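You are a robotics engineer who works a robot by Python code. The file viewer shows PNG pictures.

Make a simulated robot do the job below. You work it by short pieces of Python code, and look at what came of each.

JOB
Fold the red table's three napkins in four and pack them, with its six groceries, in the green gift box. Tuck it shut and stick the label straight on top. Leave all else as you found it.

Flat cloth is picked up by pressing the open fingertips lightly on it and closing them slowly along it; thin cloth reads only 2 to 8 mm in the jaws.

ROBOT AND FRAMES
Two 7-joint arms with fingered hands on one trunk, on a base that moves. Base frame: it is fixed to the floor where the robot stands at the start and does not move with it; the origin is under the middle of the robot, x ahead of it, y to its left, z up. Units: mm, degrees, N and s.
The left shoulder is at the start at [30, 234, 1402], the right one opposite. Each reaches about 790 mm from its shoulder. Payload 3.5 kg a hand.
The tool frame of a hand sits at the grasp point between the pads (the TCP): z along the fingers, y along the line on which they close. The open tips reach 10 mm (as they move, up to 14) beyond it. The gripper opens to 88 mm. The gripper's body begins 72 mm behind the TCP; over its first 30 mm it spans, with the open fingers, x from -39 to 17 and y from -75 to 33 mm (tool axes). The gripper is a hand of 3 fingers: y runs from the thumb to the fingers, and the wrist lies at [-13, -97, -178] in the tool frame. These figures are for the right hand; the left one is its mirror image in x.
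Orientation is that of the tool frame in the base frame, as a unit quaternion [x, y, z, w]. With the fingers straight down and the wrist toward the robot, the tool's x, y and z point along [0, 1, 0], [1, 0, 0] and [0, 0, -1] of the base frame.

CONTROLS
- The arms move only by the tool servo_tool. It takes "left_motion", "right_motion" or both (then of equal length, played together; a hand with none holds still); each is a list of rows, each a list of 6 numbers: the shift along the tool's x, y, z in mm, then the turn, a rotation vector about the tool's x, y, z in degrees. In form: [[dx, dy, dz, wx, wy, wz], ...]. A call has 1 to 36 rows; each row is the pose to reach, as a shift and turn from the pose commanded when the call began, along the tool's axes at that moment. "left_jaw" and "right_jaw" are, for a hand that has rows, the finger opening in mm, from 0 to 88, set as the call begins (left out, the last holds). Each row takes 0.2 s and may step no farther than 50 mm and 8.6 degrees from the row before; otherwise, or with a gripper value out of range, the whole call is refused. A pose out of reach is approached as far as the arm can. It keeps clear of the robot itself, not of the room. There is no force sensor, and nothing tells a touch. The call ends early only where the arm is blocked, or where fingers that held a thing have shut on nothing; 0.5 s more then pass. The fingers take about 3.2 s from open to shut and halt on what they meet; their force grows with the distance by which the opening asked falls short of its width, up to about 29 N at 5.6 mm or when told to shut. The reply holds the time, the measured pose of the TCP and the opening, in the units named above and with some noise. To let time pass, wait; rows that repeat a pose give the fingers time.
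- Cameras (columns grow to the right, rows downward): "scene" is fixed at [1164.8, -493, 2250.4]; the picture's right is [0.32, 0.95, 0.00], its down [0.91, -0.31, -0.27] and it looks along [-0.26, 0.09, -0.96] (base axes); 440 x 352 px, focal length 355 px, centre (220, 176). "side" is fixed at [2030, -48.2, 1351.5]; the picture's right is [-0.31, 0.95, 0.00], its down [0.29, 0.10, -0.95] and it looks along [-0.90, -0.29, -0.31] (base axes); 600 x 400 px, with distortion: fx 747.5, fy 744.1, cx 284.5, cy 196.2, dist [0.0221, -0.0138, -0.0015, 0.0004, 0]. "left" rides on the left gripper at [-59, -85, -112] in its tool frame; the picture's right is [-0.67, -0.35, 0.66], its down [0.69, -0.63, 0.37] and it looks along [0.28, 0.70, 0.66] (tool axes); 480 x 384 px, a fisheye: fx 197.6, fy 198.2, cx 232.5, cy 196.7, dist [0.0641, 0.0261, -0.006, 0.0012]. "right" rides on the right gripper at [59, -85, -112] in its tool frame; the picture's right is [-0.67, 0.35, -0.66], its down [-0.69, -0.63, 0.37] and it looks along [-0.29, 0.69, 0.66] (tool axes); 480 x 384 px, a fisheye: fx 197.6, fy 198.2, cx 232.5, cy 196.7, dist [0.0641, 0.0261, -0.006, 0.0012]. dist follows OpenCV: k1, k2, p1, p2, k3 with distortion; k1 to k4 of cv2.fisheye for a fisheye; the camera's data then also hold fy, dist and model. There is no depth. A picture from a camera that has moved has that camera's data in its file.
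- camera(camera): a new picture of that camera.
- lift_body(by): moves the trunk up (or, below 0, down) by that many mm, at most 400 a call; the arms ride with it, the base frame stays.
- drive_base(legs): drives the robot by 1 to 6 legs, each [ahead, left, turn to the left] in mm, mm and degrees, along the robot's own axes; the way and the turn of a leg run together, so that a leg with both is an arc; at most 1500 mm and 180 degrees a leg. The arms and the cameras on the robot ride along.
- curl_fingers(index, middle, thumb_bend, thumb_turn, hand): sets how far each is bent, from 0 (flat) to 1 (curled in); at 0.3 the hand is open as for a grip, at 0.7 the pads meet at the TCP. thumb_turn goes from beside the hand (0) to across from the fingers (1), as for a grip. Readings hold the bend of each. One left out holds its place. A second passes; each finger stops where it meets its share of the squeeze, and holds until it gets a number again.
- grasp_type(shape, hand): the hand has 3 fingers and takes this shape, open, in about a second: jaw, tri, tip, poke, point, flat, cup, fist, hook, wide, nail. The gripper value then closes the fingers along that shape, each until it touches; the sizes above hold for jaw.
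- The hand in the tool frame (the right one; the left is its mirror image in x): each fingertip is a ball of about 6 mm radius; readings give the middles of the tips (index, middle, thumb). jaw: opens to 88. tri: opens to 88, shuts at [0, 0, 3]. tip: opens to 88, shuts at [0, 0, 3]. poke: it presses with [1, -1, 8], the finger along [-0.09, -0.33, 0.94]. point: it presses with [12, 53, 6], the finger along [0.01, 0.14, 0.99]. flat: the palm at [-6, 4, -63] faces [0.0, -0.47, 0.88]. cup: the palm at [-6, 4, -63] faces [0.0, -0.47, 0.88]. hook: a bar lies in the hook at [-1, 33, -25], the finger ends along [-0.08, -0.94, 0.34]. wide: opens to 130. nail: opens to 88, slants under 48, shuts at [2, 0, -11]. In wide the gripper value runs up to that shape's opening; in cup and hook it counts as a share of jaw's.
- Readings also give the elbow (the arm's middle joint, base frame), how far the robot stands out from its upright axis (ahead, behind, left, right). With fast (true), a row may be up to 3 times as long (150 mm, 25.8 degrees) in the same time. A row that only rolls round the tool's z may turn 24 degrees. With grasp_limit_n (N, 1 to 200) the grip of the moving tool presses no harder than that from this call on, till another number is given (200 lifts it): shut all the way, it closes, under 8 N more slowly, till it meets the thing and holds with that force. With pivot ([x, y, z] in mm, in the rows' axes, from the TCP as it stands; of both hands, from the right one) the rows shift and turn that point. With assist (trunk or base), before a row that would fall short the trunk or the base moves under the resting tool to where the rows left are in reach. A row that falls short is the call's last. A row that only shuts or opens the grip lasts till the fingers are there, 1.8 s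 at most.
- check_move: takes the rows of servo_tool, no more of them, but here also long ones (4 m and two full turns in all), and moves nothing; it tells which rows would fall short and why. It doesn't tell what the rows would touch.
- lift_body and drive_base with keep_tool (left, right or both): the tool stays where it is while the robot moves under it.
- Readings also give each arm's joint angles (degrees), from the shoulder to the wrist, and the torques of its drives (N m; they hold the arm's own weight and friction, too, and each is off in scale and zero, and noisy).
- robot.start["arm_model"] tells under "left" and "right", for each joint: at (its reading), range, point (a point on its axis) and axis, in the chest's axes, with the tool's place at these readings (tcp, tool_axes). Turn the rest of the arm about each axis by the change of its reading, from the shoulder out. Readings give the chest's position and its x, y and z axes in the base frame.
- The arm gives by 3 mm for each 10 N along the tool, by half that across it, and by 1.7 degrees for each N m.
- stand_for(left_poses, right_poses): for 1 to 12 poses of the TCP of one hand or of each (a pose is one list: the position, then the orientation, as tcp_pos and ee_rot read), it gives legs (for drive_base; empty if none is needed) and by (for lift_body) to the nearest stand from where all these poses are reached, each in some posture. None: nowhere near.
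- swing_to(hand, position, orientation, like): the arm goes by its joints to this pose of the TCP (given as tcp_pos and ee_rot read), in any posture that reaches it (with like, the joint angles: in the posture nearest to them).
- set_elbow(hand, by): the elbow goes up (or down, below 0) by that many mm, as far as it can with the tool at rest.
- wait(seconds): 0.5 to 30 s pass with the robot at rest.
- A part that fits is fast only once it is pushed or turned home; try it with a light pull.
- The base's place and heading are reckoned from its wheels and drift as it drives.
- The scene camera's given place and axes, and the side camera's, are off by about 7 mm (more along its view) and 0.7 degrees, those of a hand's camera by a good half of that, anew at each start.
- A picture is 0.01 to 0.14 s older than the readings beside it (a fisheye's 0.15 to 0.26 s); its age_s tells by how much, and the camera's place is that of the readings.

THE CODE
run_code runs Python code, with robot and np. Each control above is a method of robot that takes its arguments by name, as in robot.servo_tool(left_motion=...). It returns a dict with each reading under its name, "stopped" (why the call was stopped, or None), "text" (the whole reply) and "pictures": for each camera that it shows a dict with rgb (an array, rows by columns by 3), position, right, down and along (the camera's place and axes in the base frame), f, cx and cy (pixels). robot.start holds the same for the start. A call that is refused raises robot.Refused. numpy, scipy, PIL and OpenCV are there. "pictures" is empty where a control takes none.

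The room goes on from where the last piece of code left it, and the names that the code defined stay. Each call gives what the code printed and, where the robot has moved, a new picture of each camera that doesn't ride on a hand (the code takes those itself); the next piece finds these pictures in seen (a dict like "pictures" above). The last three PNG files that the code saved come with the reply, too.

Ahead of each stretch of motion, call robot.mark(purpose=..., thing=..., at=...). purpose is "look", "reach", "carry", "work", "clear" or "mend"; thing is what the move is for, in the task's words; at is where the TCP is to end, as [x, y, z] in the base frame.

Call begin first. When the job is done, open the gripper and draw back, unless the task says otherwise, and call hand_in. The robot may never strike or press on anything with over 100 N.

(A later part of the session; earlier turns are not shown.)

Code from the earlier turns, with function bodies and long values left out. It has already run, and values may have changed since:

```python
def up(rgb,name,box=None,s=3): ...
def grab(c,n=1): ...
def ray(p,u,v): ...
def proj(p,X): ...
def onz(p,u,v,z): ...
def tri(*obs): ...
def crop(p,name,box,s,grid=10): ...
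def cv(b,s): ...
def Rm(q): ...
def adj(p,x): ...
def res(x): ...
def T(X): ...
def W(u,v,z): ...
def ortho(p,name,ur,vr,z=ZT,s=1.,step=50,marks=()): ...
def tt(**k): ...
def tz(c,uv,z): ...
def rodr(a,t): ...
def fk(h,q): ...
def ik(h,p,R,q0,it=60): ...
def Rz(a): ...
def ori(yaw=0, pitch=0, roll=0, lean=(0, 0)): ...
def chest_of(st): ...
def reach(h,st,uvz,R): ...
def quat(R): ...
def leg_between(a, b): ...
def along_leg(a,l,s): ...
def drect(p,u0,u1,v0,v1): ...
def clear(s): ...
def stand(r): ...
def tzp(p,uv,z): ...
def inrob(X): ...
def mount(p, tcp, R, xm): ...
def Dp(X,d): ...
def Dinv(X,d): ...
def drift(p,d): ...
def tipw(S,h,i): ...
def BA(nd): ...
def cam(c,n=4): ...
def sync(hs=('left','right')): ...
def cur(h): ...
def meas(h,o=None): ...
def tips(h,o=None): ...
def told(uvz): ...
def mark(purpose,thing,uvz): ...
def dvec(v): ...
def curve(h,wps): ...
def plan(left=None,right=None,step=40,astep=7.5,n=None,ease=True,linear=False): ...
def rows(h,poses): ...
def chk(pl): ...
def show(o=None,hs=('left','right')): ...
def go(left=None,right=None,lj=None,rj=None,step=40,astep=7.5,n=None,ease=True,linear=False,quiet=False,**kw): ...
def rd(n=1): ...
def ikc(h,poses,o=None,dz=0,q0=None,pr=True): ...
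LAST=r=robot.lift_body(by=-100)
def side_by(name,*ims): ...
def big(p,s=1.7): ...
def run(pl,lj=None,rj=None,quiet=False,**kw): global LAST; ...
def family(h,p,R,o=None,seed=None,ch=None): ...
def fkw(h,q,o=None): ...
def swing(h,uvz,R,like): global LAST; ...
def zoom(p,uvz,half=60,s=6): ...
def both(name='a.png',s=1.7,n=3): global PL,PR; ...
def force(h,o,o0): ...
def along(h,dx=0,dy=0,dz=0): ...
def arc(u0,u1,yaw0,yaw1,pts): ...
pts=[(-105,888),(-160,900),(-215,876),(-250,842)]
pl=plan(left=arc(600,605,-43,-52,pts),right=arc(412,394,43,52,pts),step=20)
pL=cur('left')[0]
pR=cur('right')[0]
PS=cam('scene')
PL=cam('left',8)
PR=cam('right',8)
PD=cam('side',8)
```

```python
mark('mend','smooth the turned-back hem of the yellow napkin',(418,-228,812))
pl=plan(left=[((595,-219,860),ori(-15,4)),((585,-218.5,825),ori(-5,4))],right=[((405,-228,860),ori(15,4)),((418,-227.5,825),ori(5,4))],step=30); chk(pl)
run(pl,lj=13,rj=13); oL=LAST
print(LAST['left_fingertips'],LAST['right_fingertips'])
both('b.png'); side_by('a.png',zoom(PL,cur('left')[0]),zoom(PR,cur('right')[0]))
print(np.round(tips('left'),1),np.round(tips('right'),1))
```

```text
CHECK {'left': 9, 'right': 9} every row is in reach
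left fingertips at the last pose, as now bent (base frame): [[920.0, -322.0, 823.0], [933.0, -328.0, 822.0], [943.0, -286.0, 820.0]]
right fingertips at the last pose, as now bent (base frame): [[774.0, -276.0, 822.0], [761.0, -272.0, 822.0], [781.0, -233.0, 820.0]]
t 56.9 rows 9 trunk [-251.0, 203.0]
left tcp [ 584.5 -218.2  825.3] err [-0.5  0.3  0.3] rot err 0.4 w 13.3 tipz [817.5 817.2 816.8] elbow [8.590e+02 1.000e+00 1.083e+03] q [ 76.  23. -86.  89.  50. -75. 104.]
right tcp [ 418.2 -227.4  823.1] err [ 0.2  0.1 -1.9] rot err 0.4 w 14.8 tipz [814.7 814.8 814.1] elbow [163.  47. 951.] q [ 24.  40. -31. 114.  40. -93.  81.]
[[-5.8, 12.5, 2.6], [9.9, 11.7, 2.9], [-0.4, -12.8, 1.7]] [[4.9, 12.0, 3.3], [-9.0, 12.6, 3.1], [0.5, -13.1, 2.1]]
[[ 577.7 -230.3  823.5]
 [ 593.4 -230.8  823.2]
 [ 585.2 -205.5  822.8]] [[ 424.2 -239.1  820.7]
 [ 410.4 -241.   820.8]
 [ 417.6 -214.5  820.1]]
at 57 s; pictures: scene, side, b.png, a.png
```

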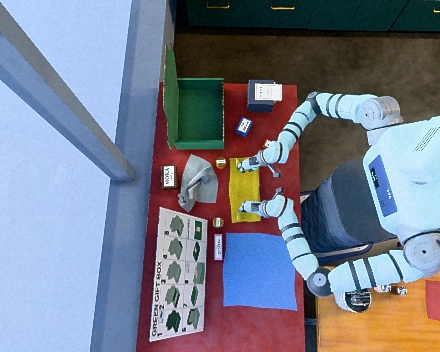

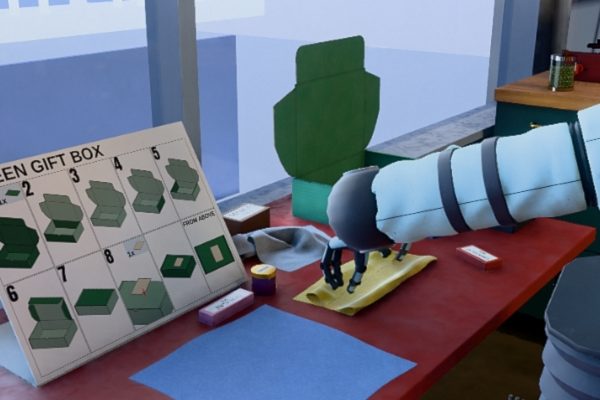

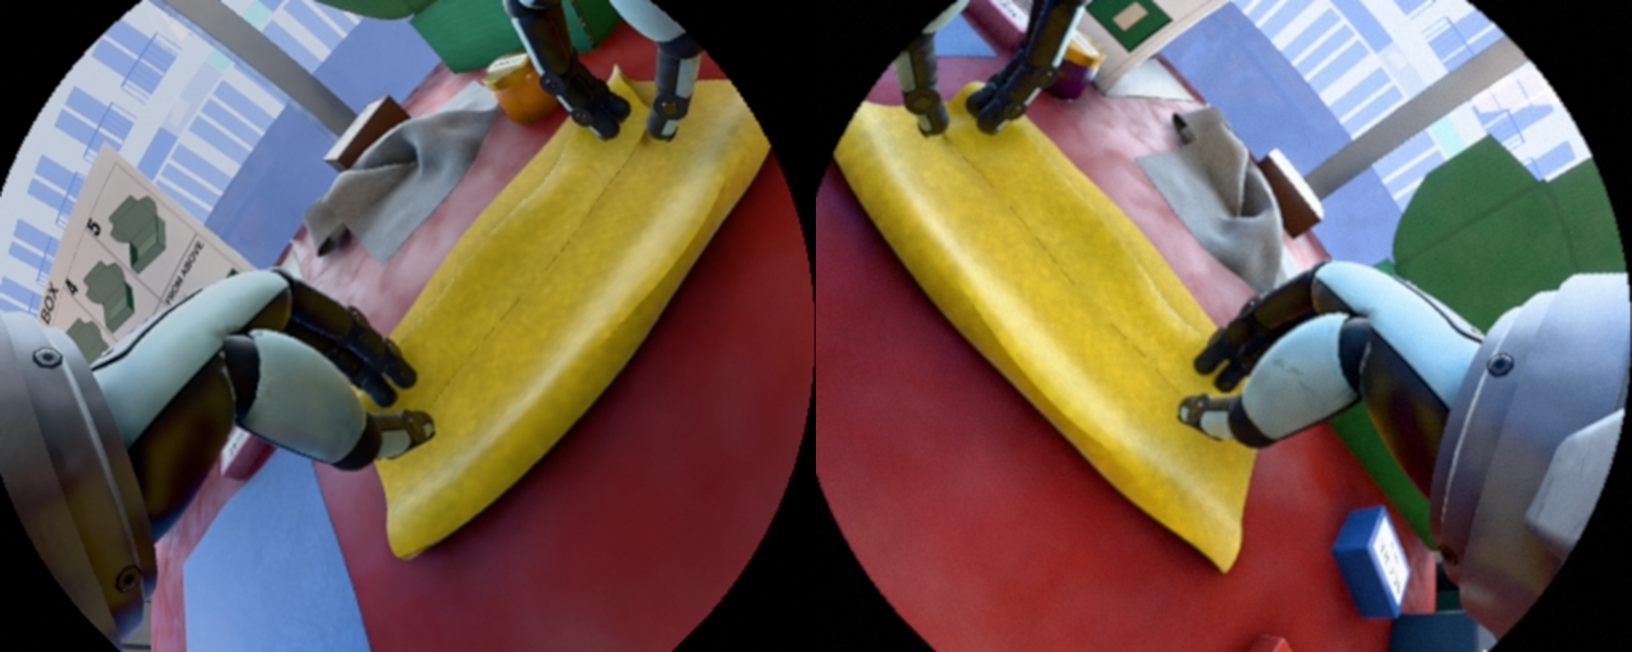

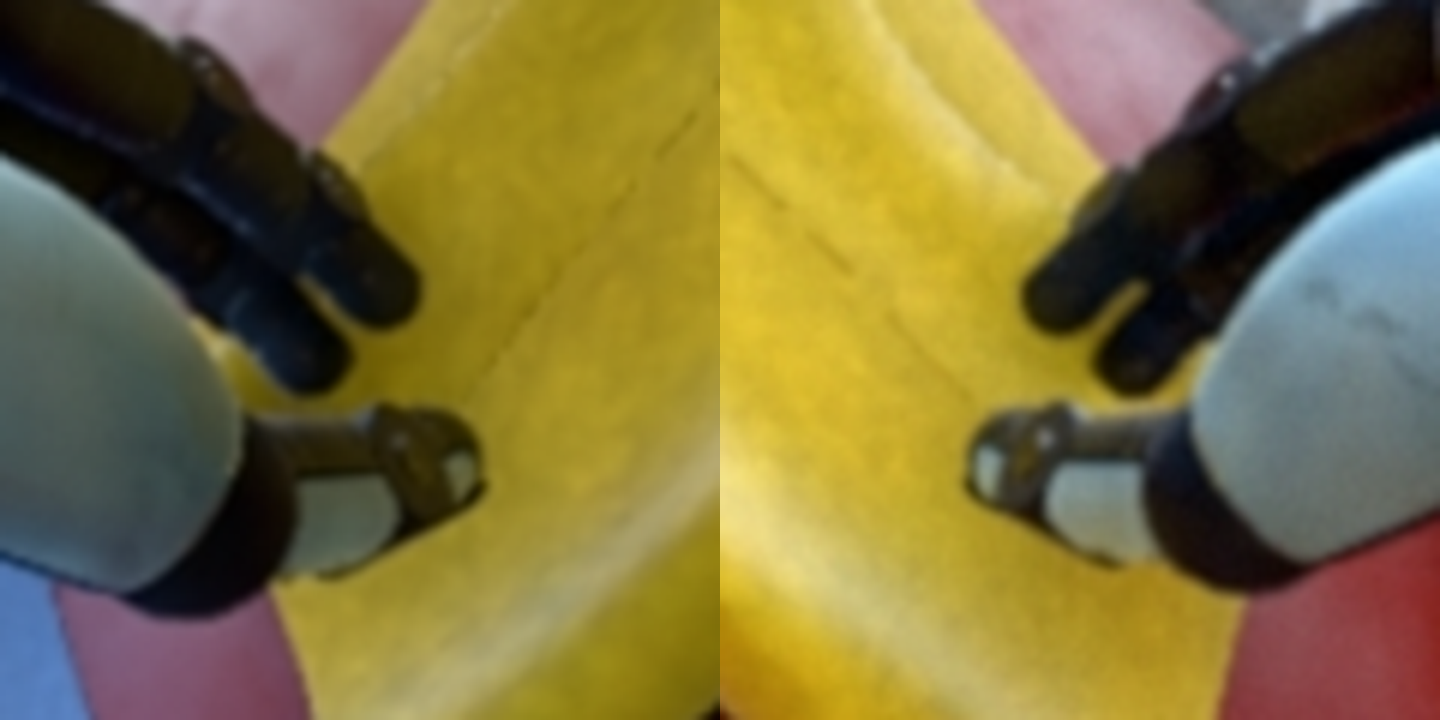

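```python
sync(['right'])
go(left=[((583,-218.5,809.3),ori(-5,5))],right=[((420,-227.5,809.8),ori(5,5))],n=3)
for h in ['left','right']: print(force(h,LAST,oL),LAST[h+'_fingertips'])
```

```text
t 58.0 rows 3 trunk [-251.0, 203.0]
left tcp [ 582.7 -218.4  810.9] err [-0.3  0.1  1.6] rot err 0.6 w 13.7 tipz [803.3 803.  802. ] elbow [ 853.    4. 1072.] q [ 74.  22. -86.  87.  47. -74. 104.]
right tcp [ 419.9 -226.9  811.1] err [-0.1  0.6  1.3] rot err 0.3 w 14.8 tipz [802.8 803.1 801.4] elbow [165.  50. 947.] q [ 24.  40. -33. 113.  36. -90.  81.]
[1.6 1.9 5.1] [[-5.8, 12.5, 2.6], [9.9, 11.7, 2.9], [-0.4, -12.3, 1.9]]
[-0.6  0.3  2.8] [[4.9, 12.0, 3.3], [-9.0, 12.6, 3.1], [0.2, -12.1, 2.7]]
at 58 s; pictures: scene, side
```

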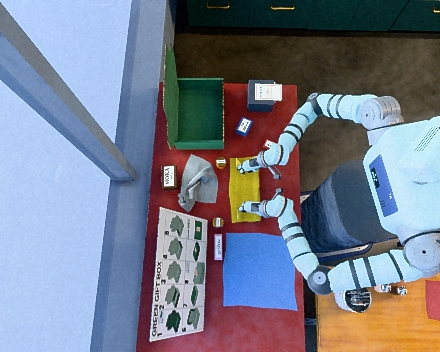

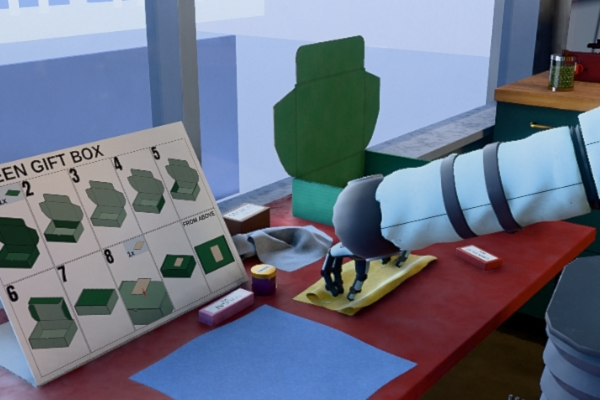

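```python
go(left=[((583,-218.5,809),ori(-5,1.5))],right=[((420,-227.5,809.3),ori(5,1.5))],n=2)
for h in ['left','right']: print(force(h,LAST,oL),LAST[h+'_fingertips'])
go(left=[((582,-229.5,808.8),ori(-5,.5))],right=[((421,-241.5,808.8),ori(5,.5))],lj=66,rj=64,n=10,ease=False)
for h in ['left','right']: print(force(h,LAST,oL),LAST[h+'_fingertips'])
both('b.png',n=2); side_by('a.png',zoom(PL,cur('left')[0],80,4.5),zoom(PR,cur('right')[0],80,4.5)); PS=cam('scene'); ortho(PS,'c.png',(320,700),(-380,-100),s=2.5)
```

```text
t 58.9 rows 2 trunk [-251.0, 203.0]
left tcp [ 582.6 -218.7  810.4] err [-0.4 -0.2  1.4] rot err 0.3 w 12.2 tipz [802.1 801.8 800.8] elbow [8.510e+02 1.000e+00 1.077e+03] q [ 75.  22. -86.  85.  52. -73. 101.]
right tcp [ 420.3 -227.5  811. ] err [ 0.3 -0.   1.7] rot err 0.4 w 12.5 tipz [802.  802.3 801.8] elbow [169.  44. 949.] q [ 25.  39. -32. 112.  41. -93.  80.]
[-0.5 -0.7  3.7] [[-5.8, 12.5, 2.6], [9.9, 11.7, 2.9], [0.3, -11.9, 3.3]]
[-1.   0.2  5.1] [[4.9, 12.0, 3.3], [-9.0, 12.6, 3.1], [0.4, -12.4, 2.9]]
t 61.4 rows 10 trunk [-251.0, 203.0]
left tcp [ 581.7 -229.7  809.9] err [-0.3 -0.2  1.1] rot err 0.4 w 37.2 tipz [801.2 801.1 802.8] elbow [ 843.   -2. 1079.] q [ 76.  20. -85.  81.  54. -71.  98.]
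right tcp [ 421.4 -240.9  810.7] err [0.4 0.6 1.9] rot err 0.6 w 37.2 tipz [802.2 802.  802.3] elbow [175.  33. 953.] q [ 27.  39. -32. 108.  43. -92.  79.]
[0.9 1.2 2.3] [[-4.7, 21.3, 2.8], [8.1, 25.4, 3.0], [-0.5, -26.0, 1.0]]
[-0.2  1.4  3.9] [[5.0, 22.6, 2.8], [-8.1, 21.9, 3.1], [0.2, -26.8, 2.0]]
at 61 s; pictures: scene, side, b.png, a.png, c.png
```

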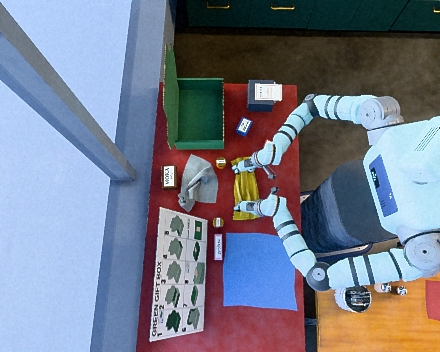

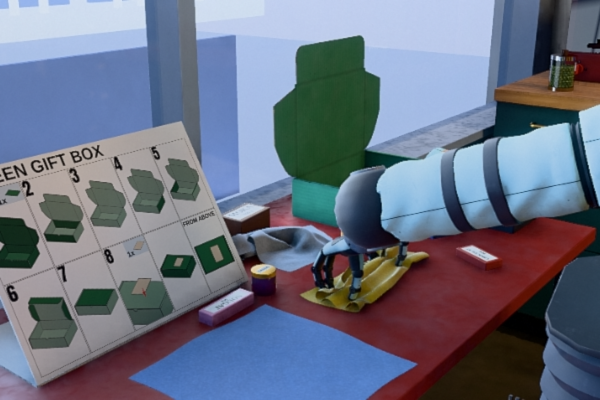

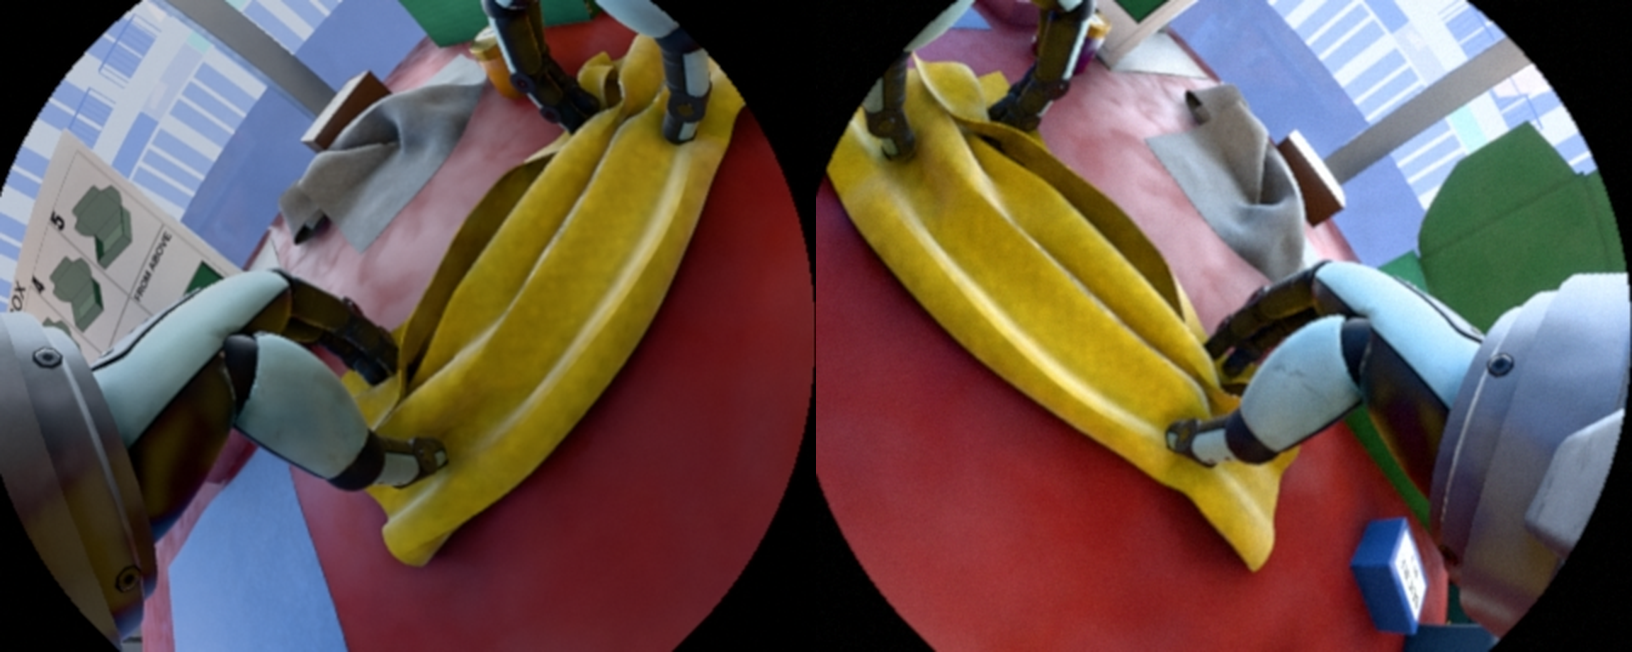

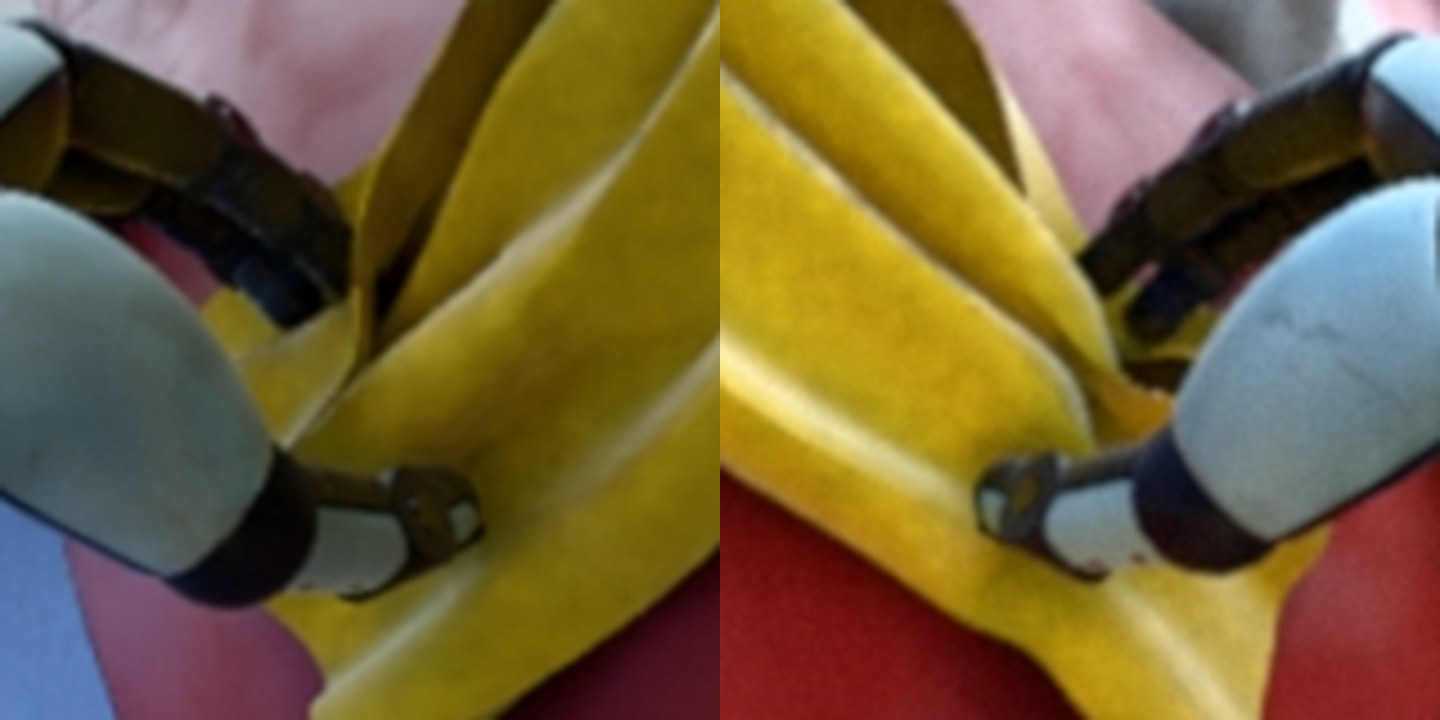

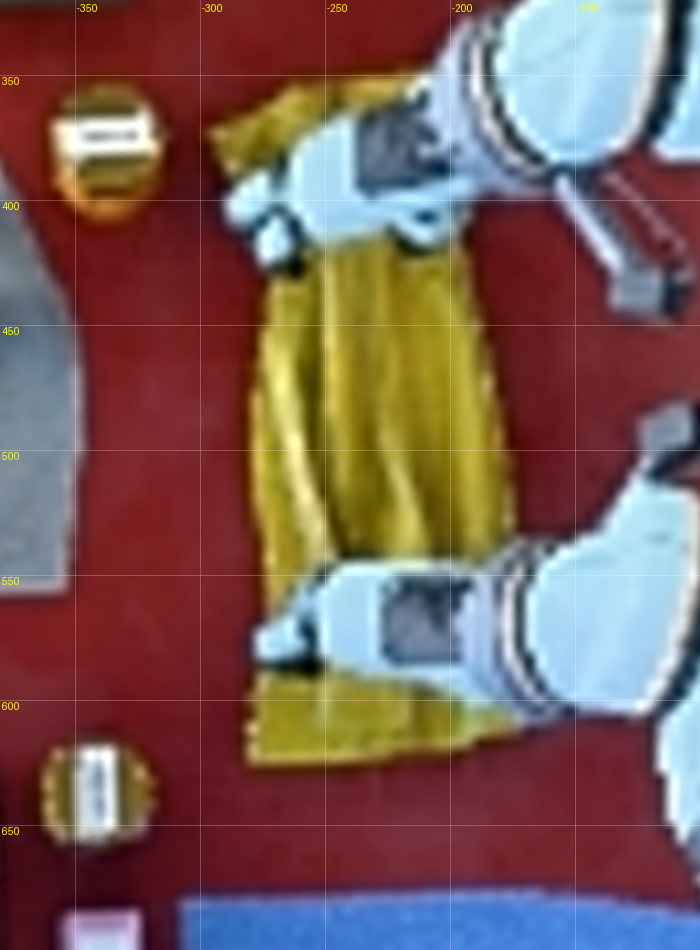

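```python
mark('clear','yellow napkin',(385,-200,880))
go(left=[((584,-228,835),ori(-8,0)),((615,-195,885),ori(-25,0))],right=[((419,-240,835),ori(8,0)),((385,-200,890),ori(25,0))],step=20)
for h in ['left','right']: print(LAST[h+'_fingertips'],LAST[h+'_bend'])
both('b.png',n=3); PS=cam('scene'); PD=cam('side',6); crop(PD,'a.png',(280,230,450,325),8); ortho(PS,'c.png',(320,700),(-380,-100),s=2.5)
```

```text
t 63.3 rows 7 trunk [-251.0, 203.0]
left tcp [ 614.8 -195.6  885.5] err [-0.2 -0.6  0.5] rot err 0.1 w 65.7 tipz [875.1 877.  878.5] elbow [ 917.   10. 1140.] q [ 82.  37. -85. 101.  64. -62.  77.]
right tcp [ 385.9 -199.6  890.3] err [0.9 0.4 0.3] rot err 0.3 w 60.8 tipz [881.  881.3 882.5] elbow [ 104.   46. 1007.] q [ 23.  55. -22. 125.  65. -89.  62.]
[[-4.4, 39.0, 4.5], [9.3, 39.3, 2.6], [0.1, -40.4, 0.9]] [0.4, 0.4, 0.41, 0.99]
[[4.5, 37.3, 3.4], [-8.3, 36.8, 3.2], [-0.5, -38.2, 1.7]] [0.41, 0.42, 0.43, 0.99]
at 63 s; pictures: scene, side, b.png, a.png, c.png
```

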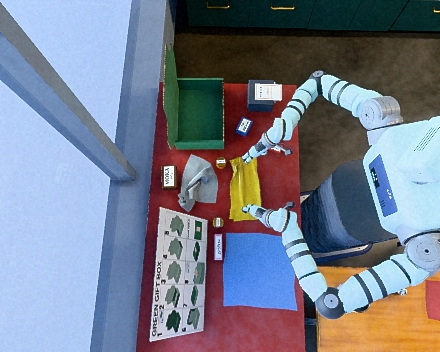

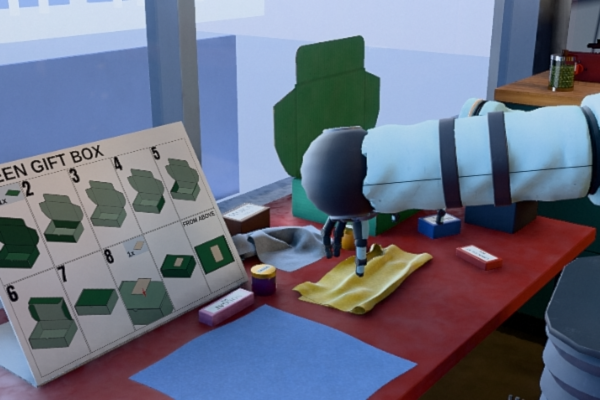

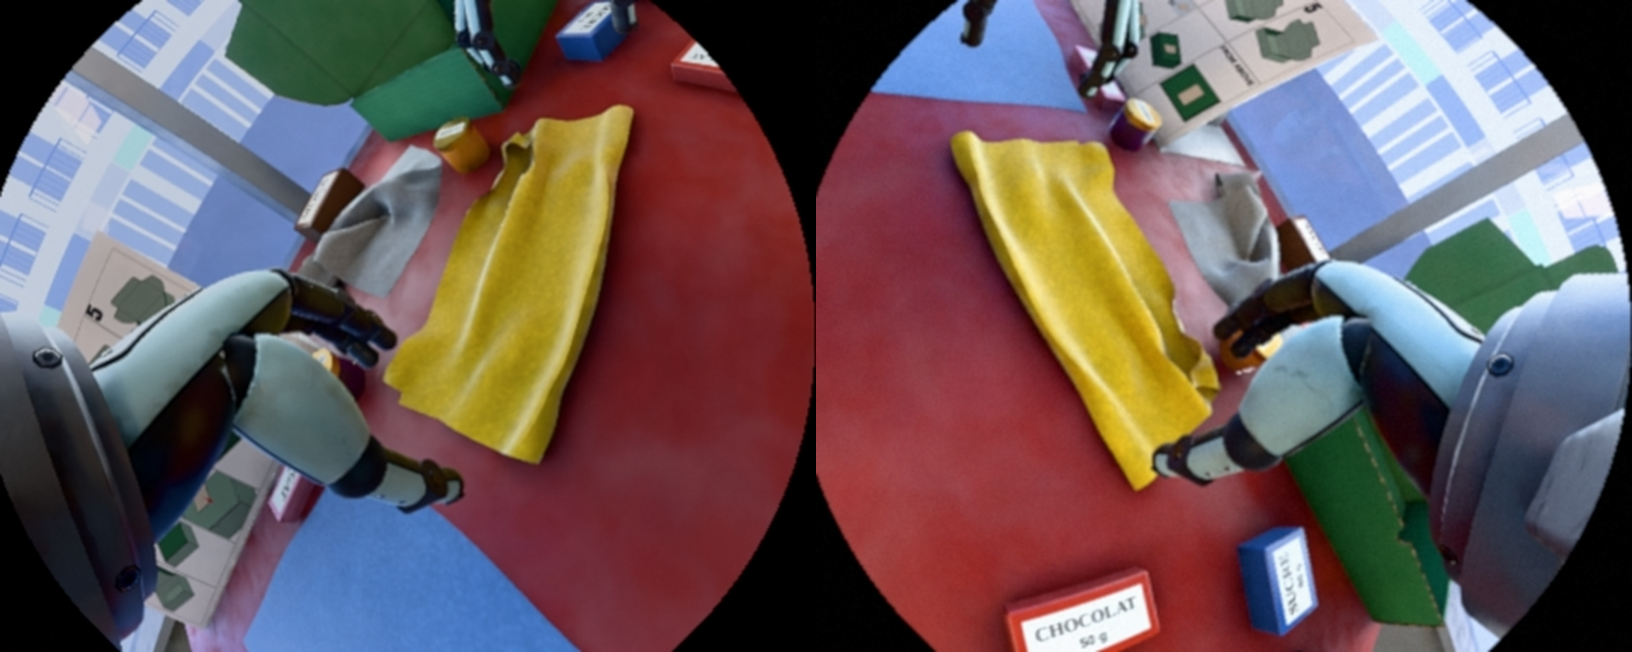

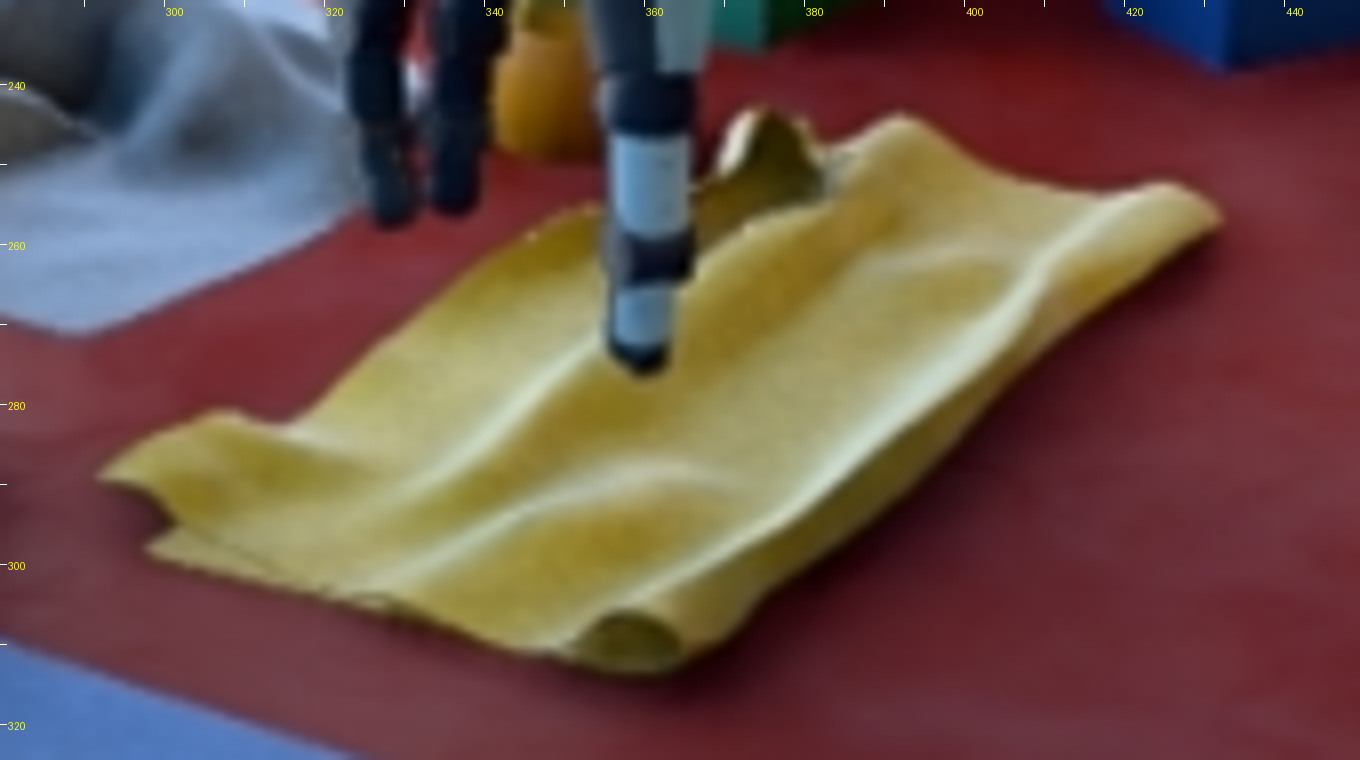

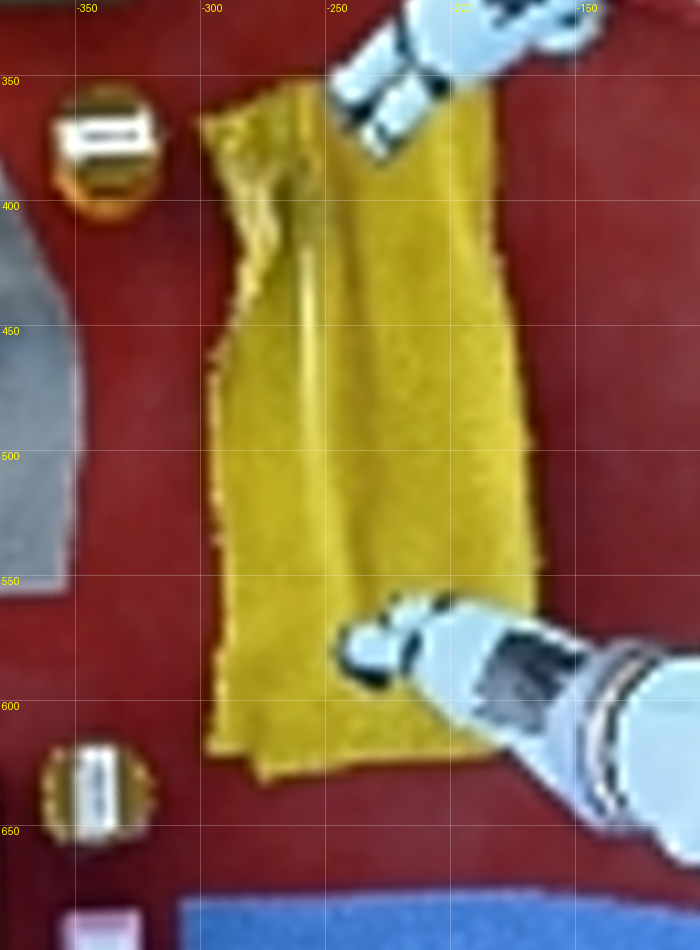

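```python
side_by('c.png',ortho(PL,None,(330,660),(-320,-140),z=806,s=3.5,step=20),ortho(PR,None,(330,660),(-320,-140),z=806,s=3.5,step=20))
print(tri((PL,541/1.7-.5,463/1.7-.5),(PR,(958-816)/1.7-.5,133/1.7-.5)))
print(T(tri((PL,541/1.7-.5,463/1.7-.5),(PD,280+680/8,230+660/8))[0]),T(tri((PR,(1140-816)/1.7-.5,490/1.7-.5),(PL,632/1.7-.5,108/1.7-.5),(PD,280+1222/8,230+215/8))[0]))
```

```text
(array([ 994.80980274, -256.45983612,  815.97026406]), [3.2, 3.2])
[ 616.05453846 -155.24386043  809.12067592] [ 341.07564757 -186.43159306  802.20554524]
at 63 s; pictures: c.png
```

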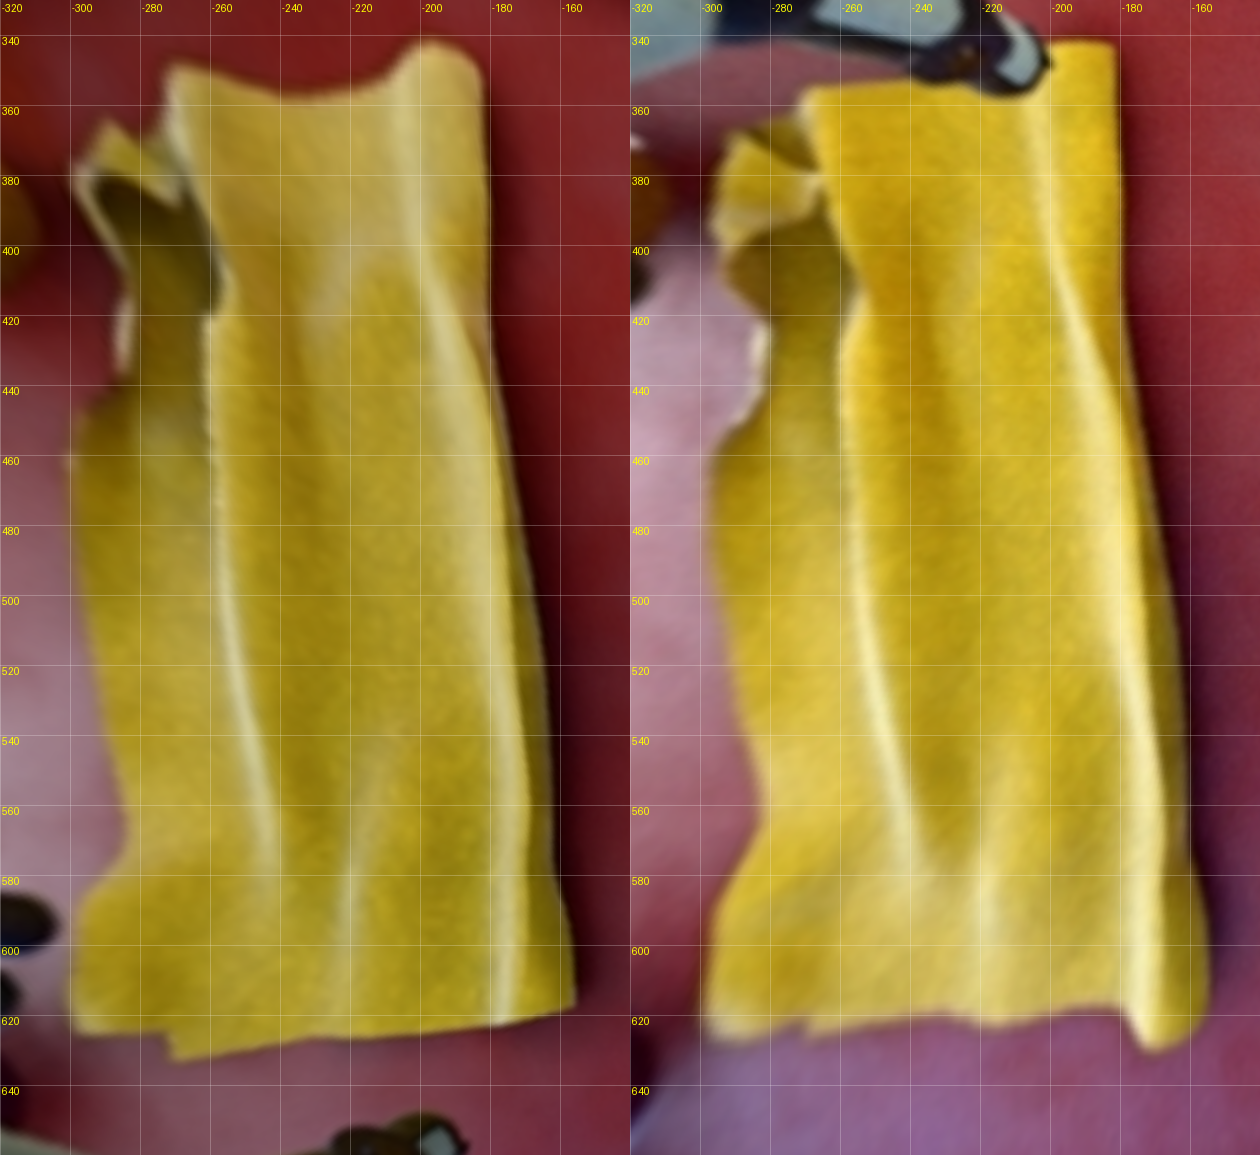

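```python
mark('mend','yellow napkin, regrip at its fold',(362,-194,809))
go(left=[((605,-169,840),ori(-8,0)),((603,-168.5,818),ori(-6,0))],right=[((363,-194.5,840),ori(12,0)),((362,-194.5,818),ori(10,0))],lj=35,rj=35,n=7,grasp_limit_n=11); oL=LAST
go(left=[((603,-168.5,808.3),ori(-6,0))],right=[((362,-194.5,808.3),ori(10,0))],n=3)
go(left=[((603,-172,808.8),ori(-6,0))],right=[((362,-198,808.8),ori(10,0))],lj=0,rj=0,n=7)
for h in ['left','right']: print(force(h,LAST,oL),LAST[h+'_fingertips'])
both('b.png',n=1); side_by('a.png',zoom(PL,cur('left')[0]),zoom(PR,cur('right')[0]))
```

```text
t 65.0 rows 7 trunk [-251.0, 203.0]
left tcp [ 603.1 -169.1  817.5] err [ 0.1 -0.6 -0.5] rot err 0.6 w 34.6 tipz [807.9 807.3 809.8] elbow [ 888.   12. 1081.] q [ 74.  29. -87. 100.  53. -80. 107.]
right tcp [ 362.  -194.6  817.8] err [-0.  -0.1 -0.2] rot err 0.5 w 35.7 tipz [809.2 808.5 809.6] elbow [113.  83. 970.] q [ 15.  49. -25. 120.  47. -87.  71.]
t 66.1 rows 3 trunk [-251.0, 203.0]
left tcp [ 602.7 -169.4  810.3] err [-0.3 -0.9  2. ] rot err 0.6 w 35.0 tipz [800.8 800.9 802.5] elbow [ 885.   13. 1076.] q [ 73.  28. -87.  99.  51. -79. 107.]
right tcp [ 362.  -194.2  810.5] err [0.  0.3 2.2] rot err 0.5 w 36.1 tipz [802.1 801.3 802.2] elbow [114.  86. 967.] q [ 14.  48. -25. 119.  46. -85.  71.]
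t 69.6 rows 7 trunk [-251.0, 203.0]
left tcp [ 602.3 -171.7  810.4] err [-0.7  0.3  1.6] rot err 0.5 w 0.0 tipz [801.4 802.  802. ] elbow [ 884.   13. 1076.] q [ 73.  28. -87.  98.  52. -78. 106.]
right tcp [ 362.7 -197.1  811. ] err [0.7 0.9 2.2] rot err 0.4 w 0.0 tipz [802.7 802.2 801.8] elbow [115.  83. 968.] q [ 15.  48. -25. 119.  46. -85.  70.]
[-0.5  1.   3.6] [[-2.1, 2.2, 3.0], [9.4, 0.4, 2.4], [0.7, -9.9, 2.4]]
[1.9 1.3 4.7] [[5.6, 0.1, 2.3], [-8.8, 0.4, 2.8], [-0.2, -8.4, 3.2]]
at 70 s; pictures: scene, side, b.png, a.png
```

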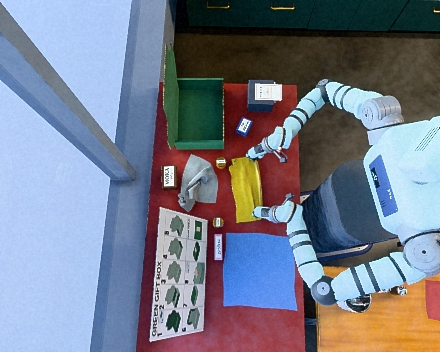

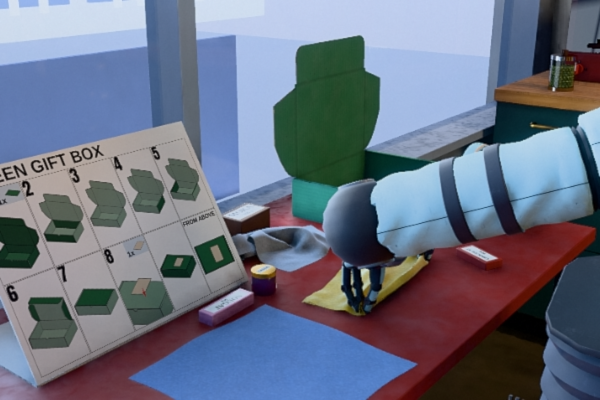

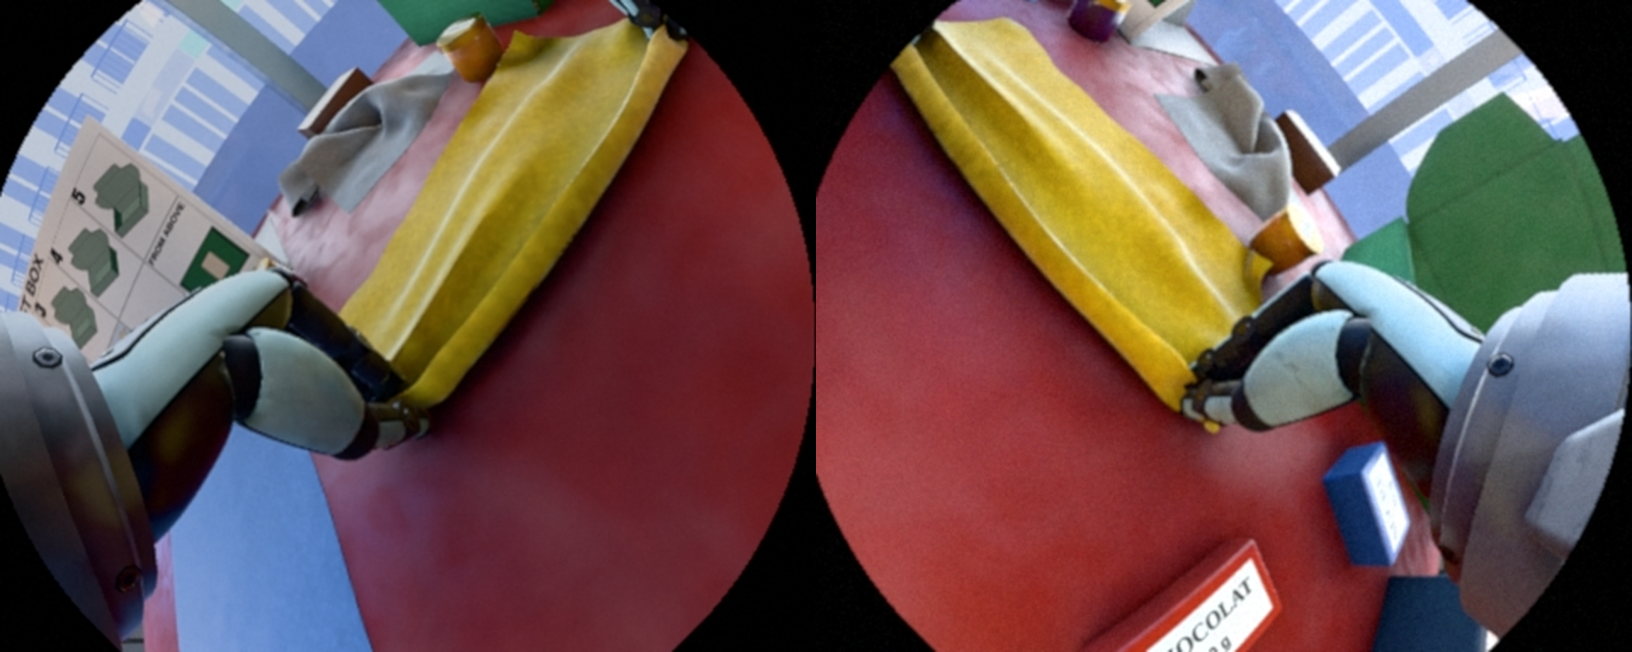

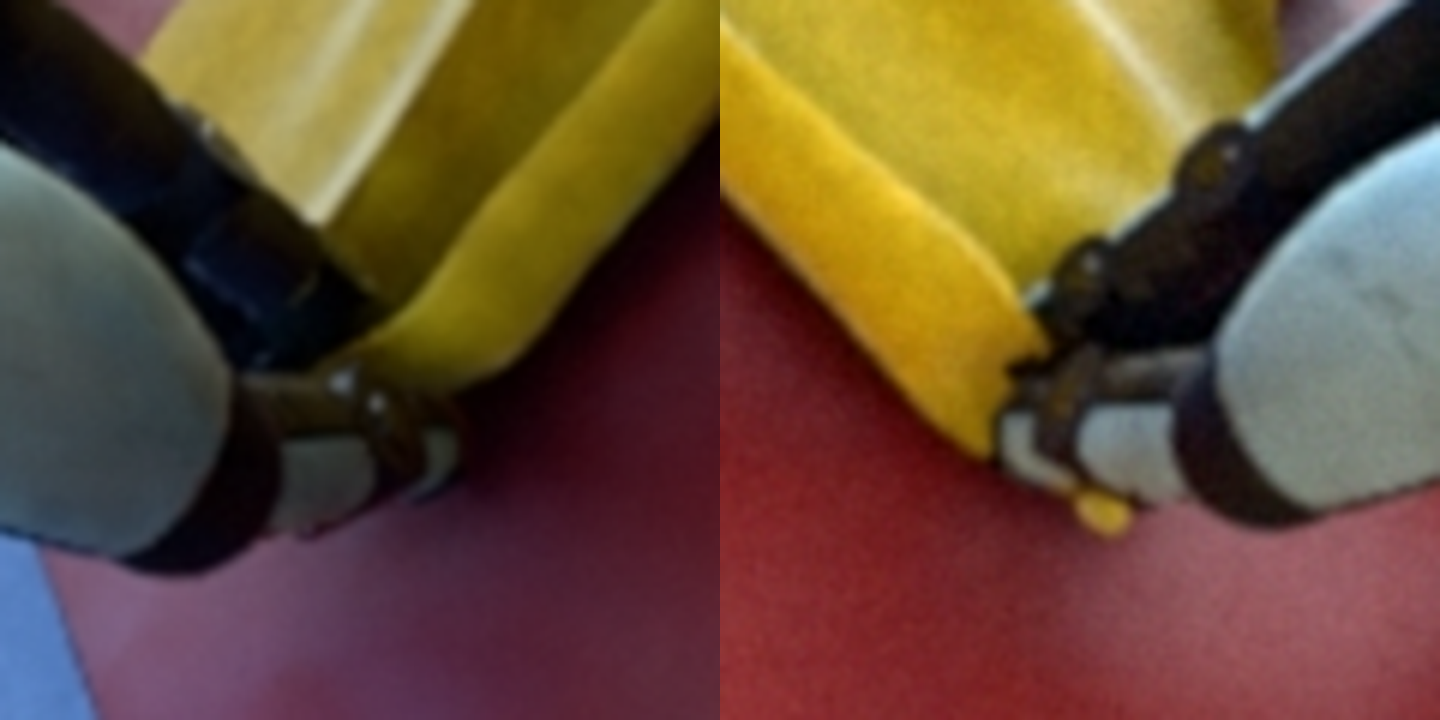

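```python
mark('mend','lift the yellow napkin and lay it smooth',(385,-250,970))
pl=plan(left=[((606,-185,845),ori(-8)),((622,-250,970),ori(-12))],right=[((365,-202,845),ori(10)),((380,-250,970),ori(12))],step=22); run(pl)
for h in ['left','right']: print(LAST[h+'_fingertips'])
both('b.png',n=1); PD=cam('side',1); crop(PD,'a.png',(270,130,470,330),6)
```

```text
t 72.6 rows 10 trunk [-251.0, 203.0]
left tcp [ 621.  -250.7  969.7] err [-1.  -0.7 -0.3] rot err 0.3 w 0.0 tipz [960.7 961.3 961.4] elbow [ 896.   -4. 1183.] q [ 90.  35. -78.  92.  78. -74.  82.]
right tcp [ 380.3 -249.8  969.8] err [ 0.3  0.2 -0.2] rot err 0.2 w 0.0 tipz [962.3 959.5 960.8] elbow [ 129.   -9. 1036.] q [  38.   54.  -19.  120.   78. -110.   79.]
[[-2.1, 2.2, 3.0], [9.4, 0.4, 2.4], [0.7, -9.9, 2.4]]
[[8.7, -0.5, 1.5], [-9.3, 1.4, 4.3], [-0.6, -8.3, 3.0]]
at 73 s; pictures: scene, side, b.png, a.png
```

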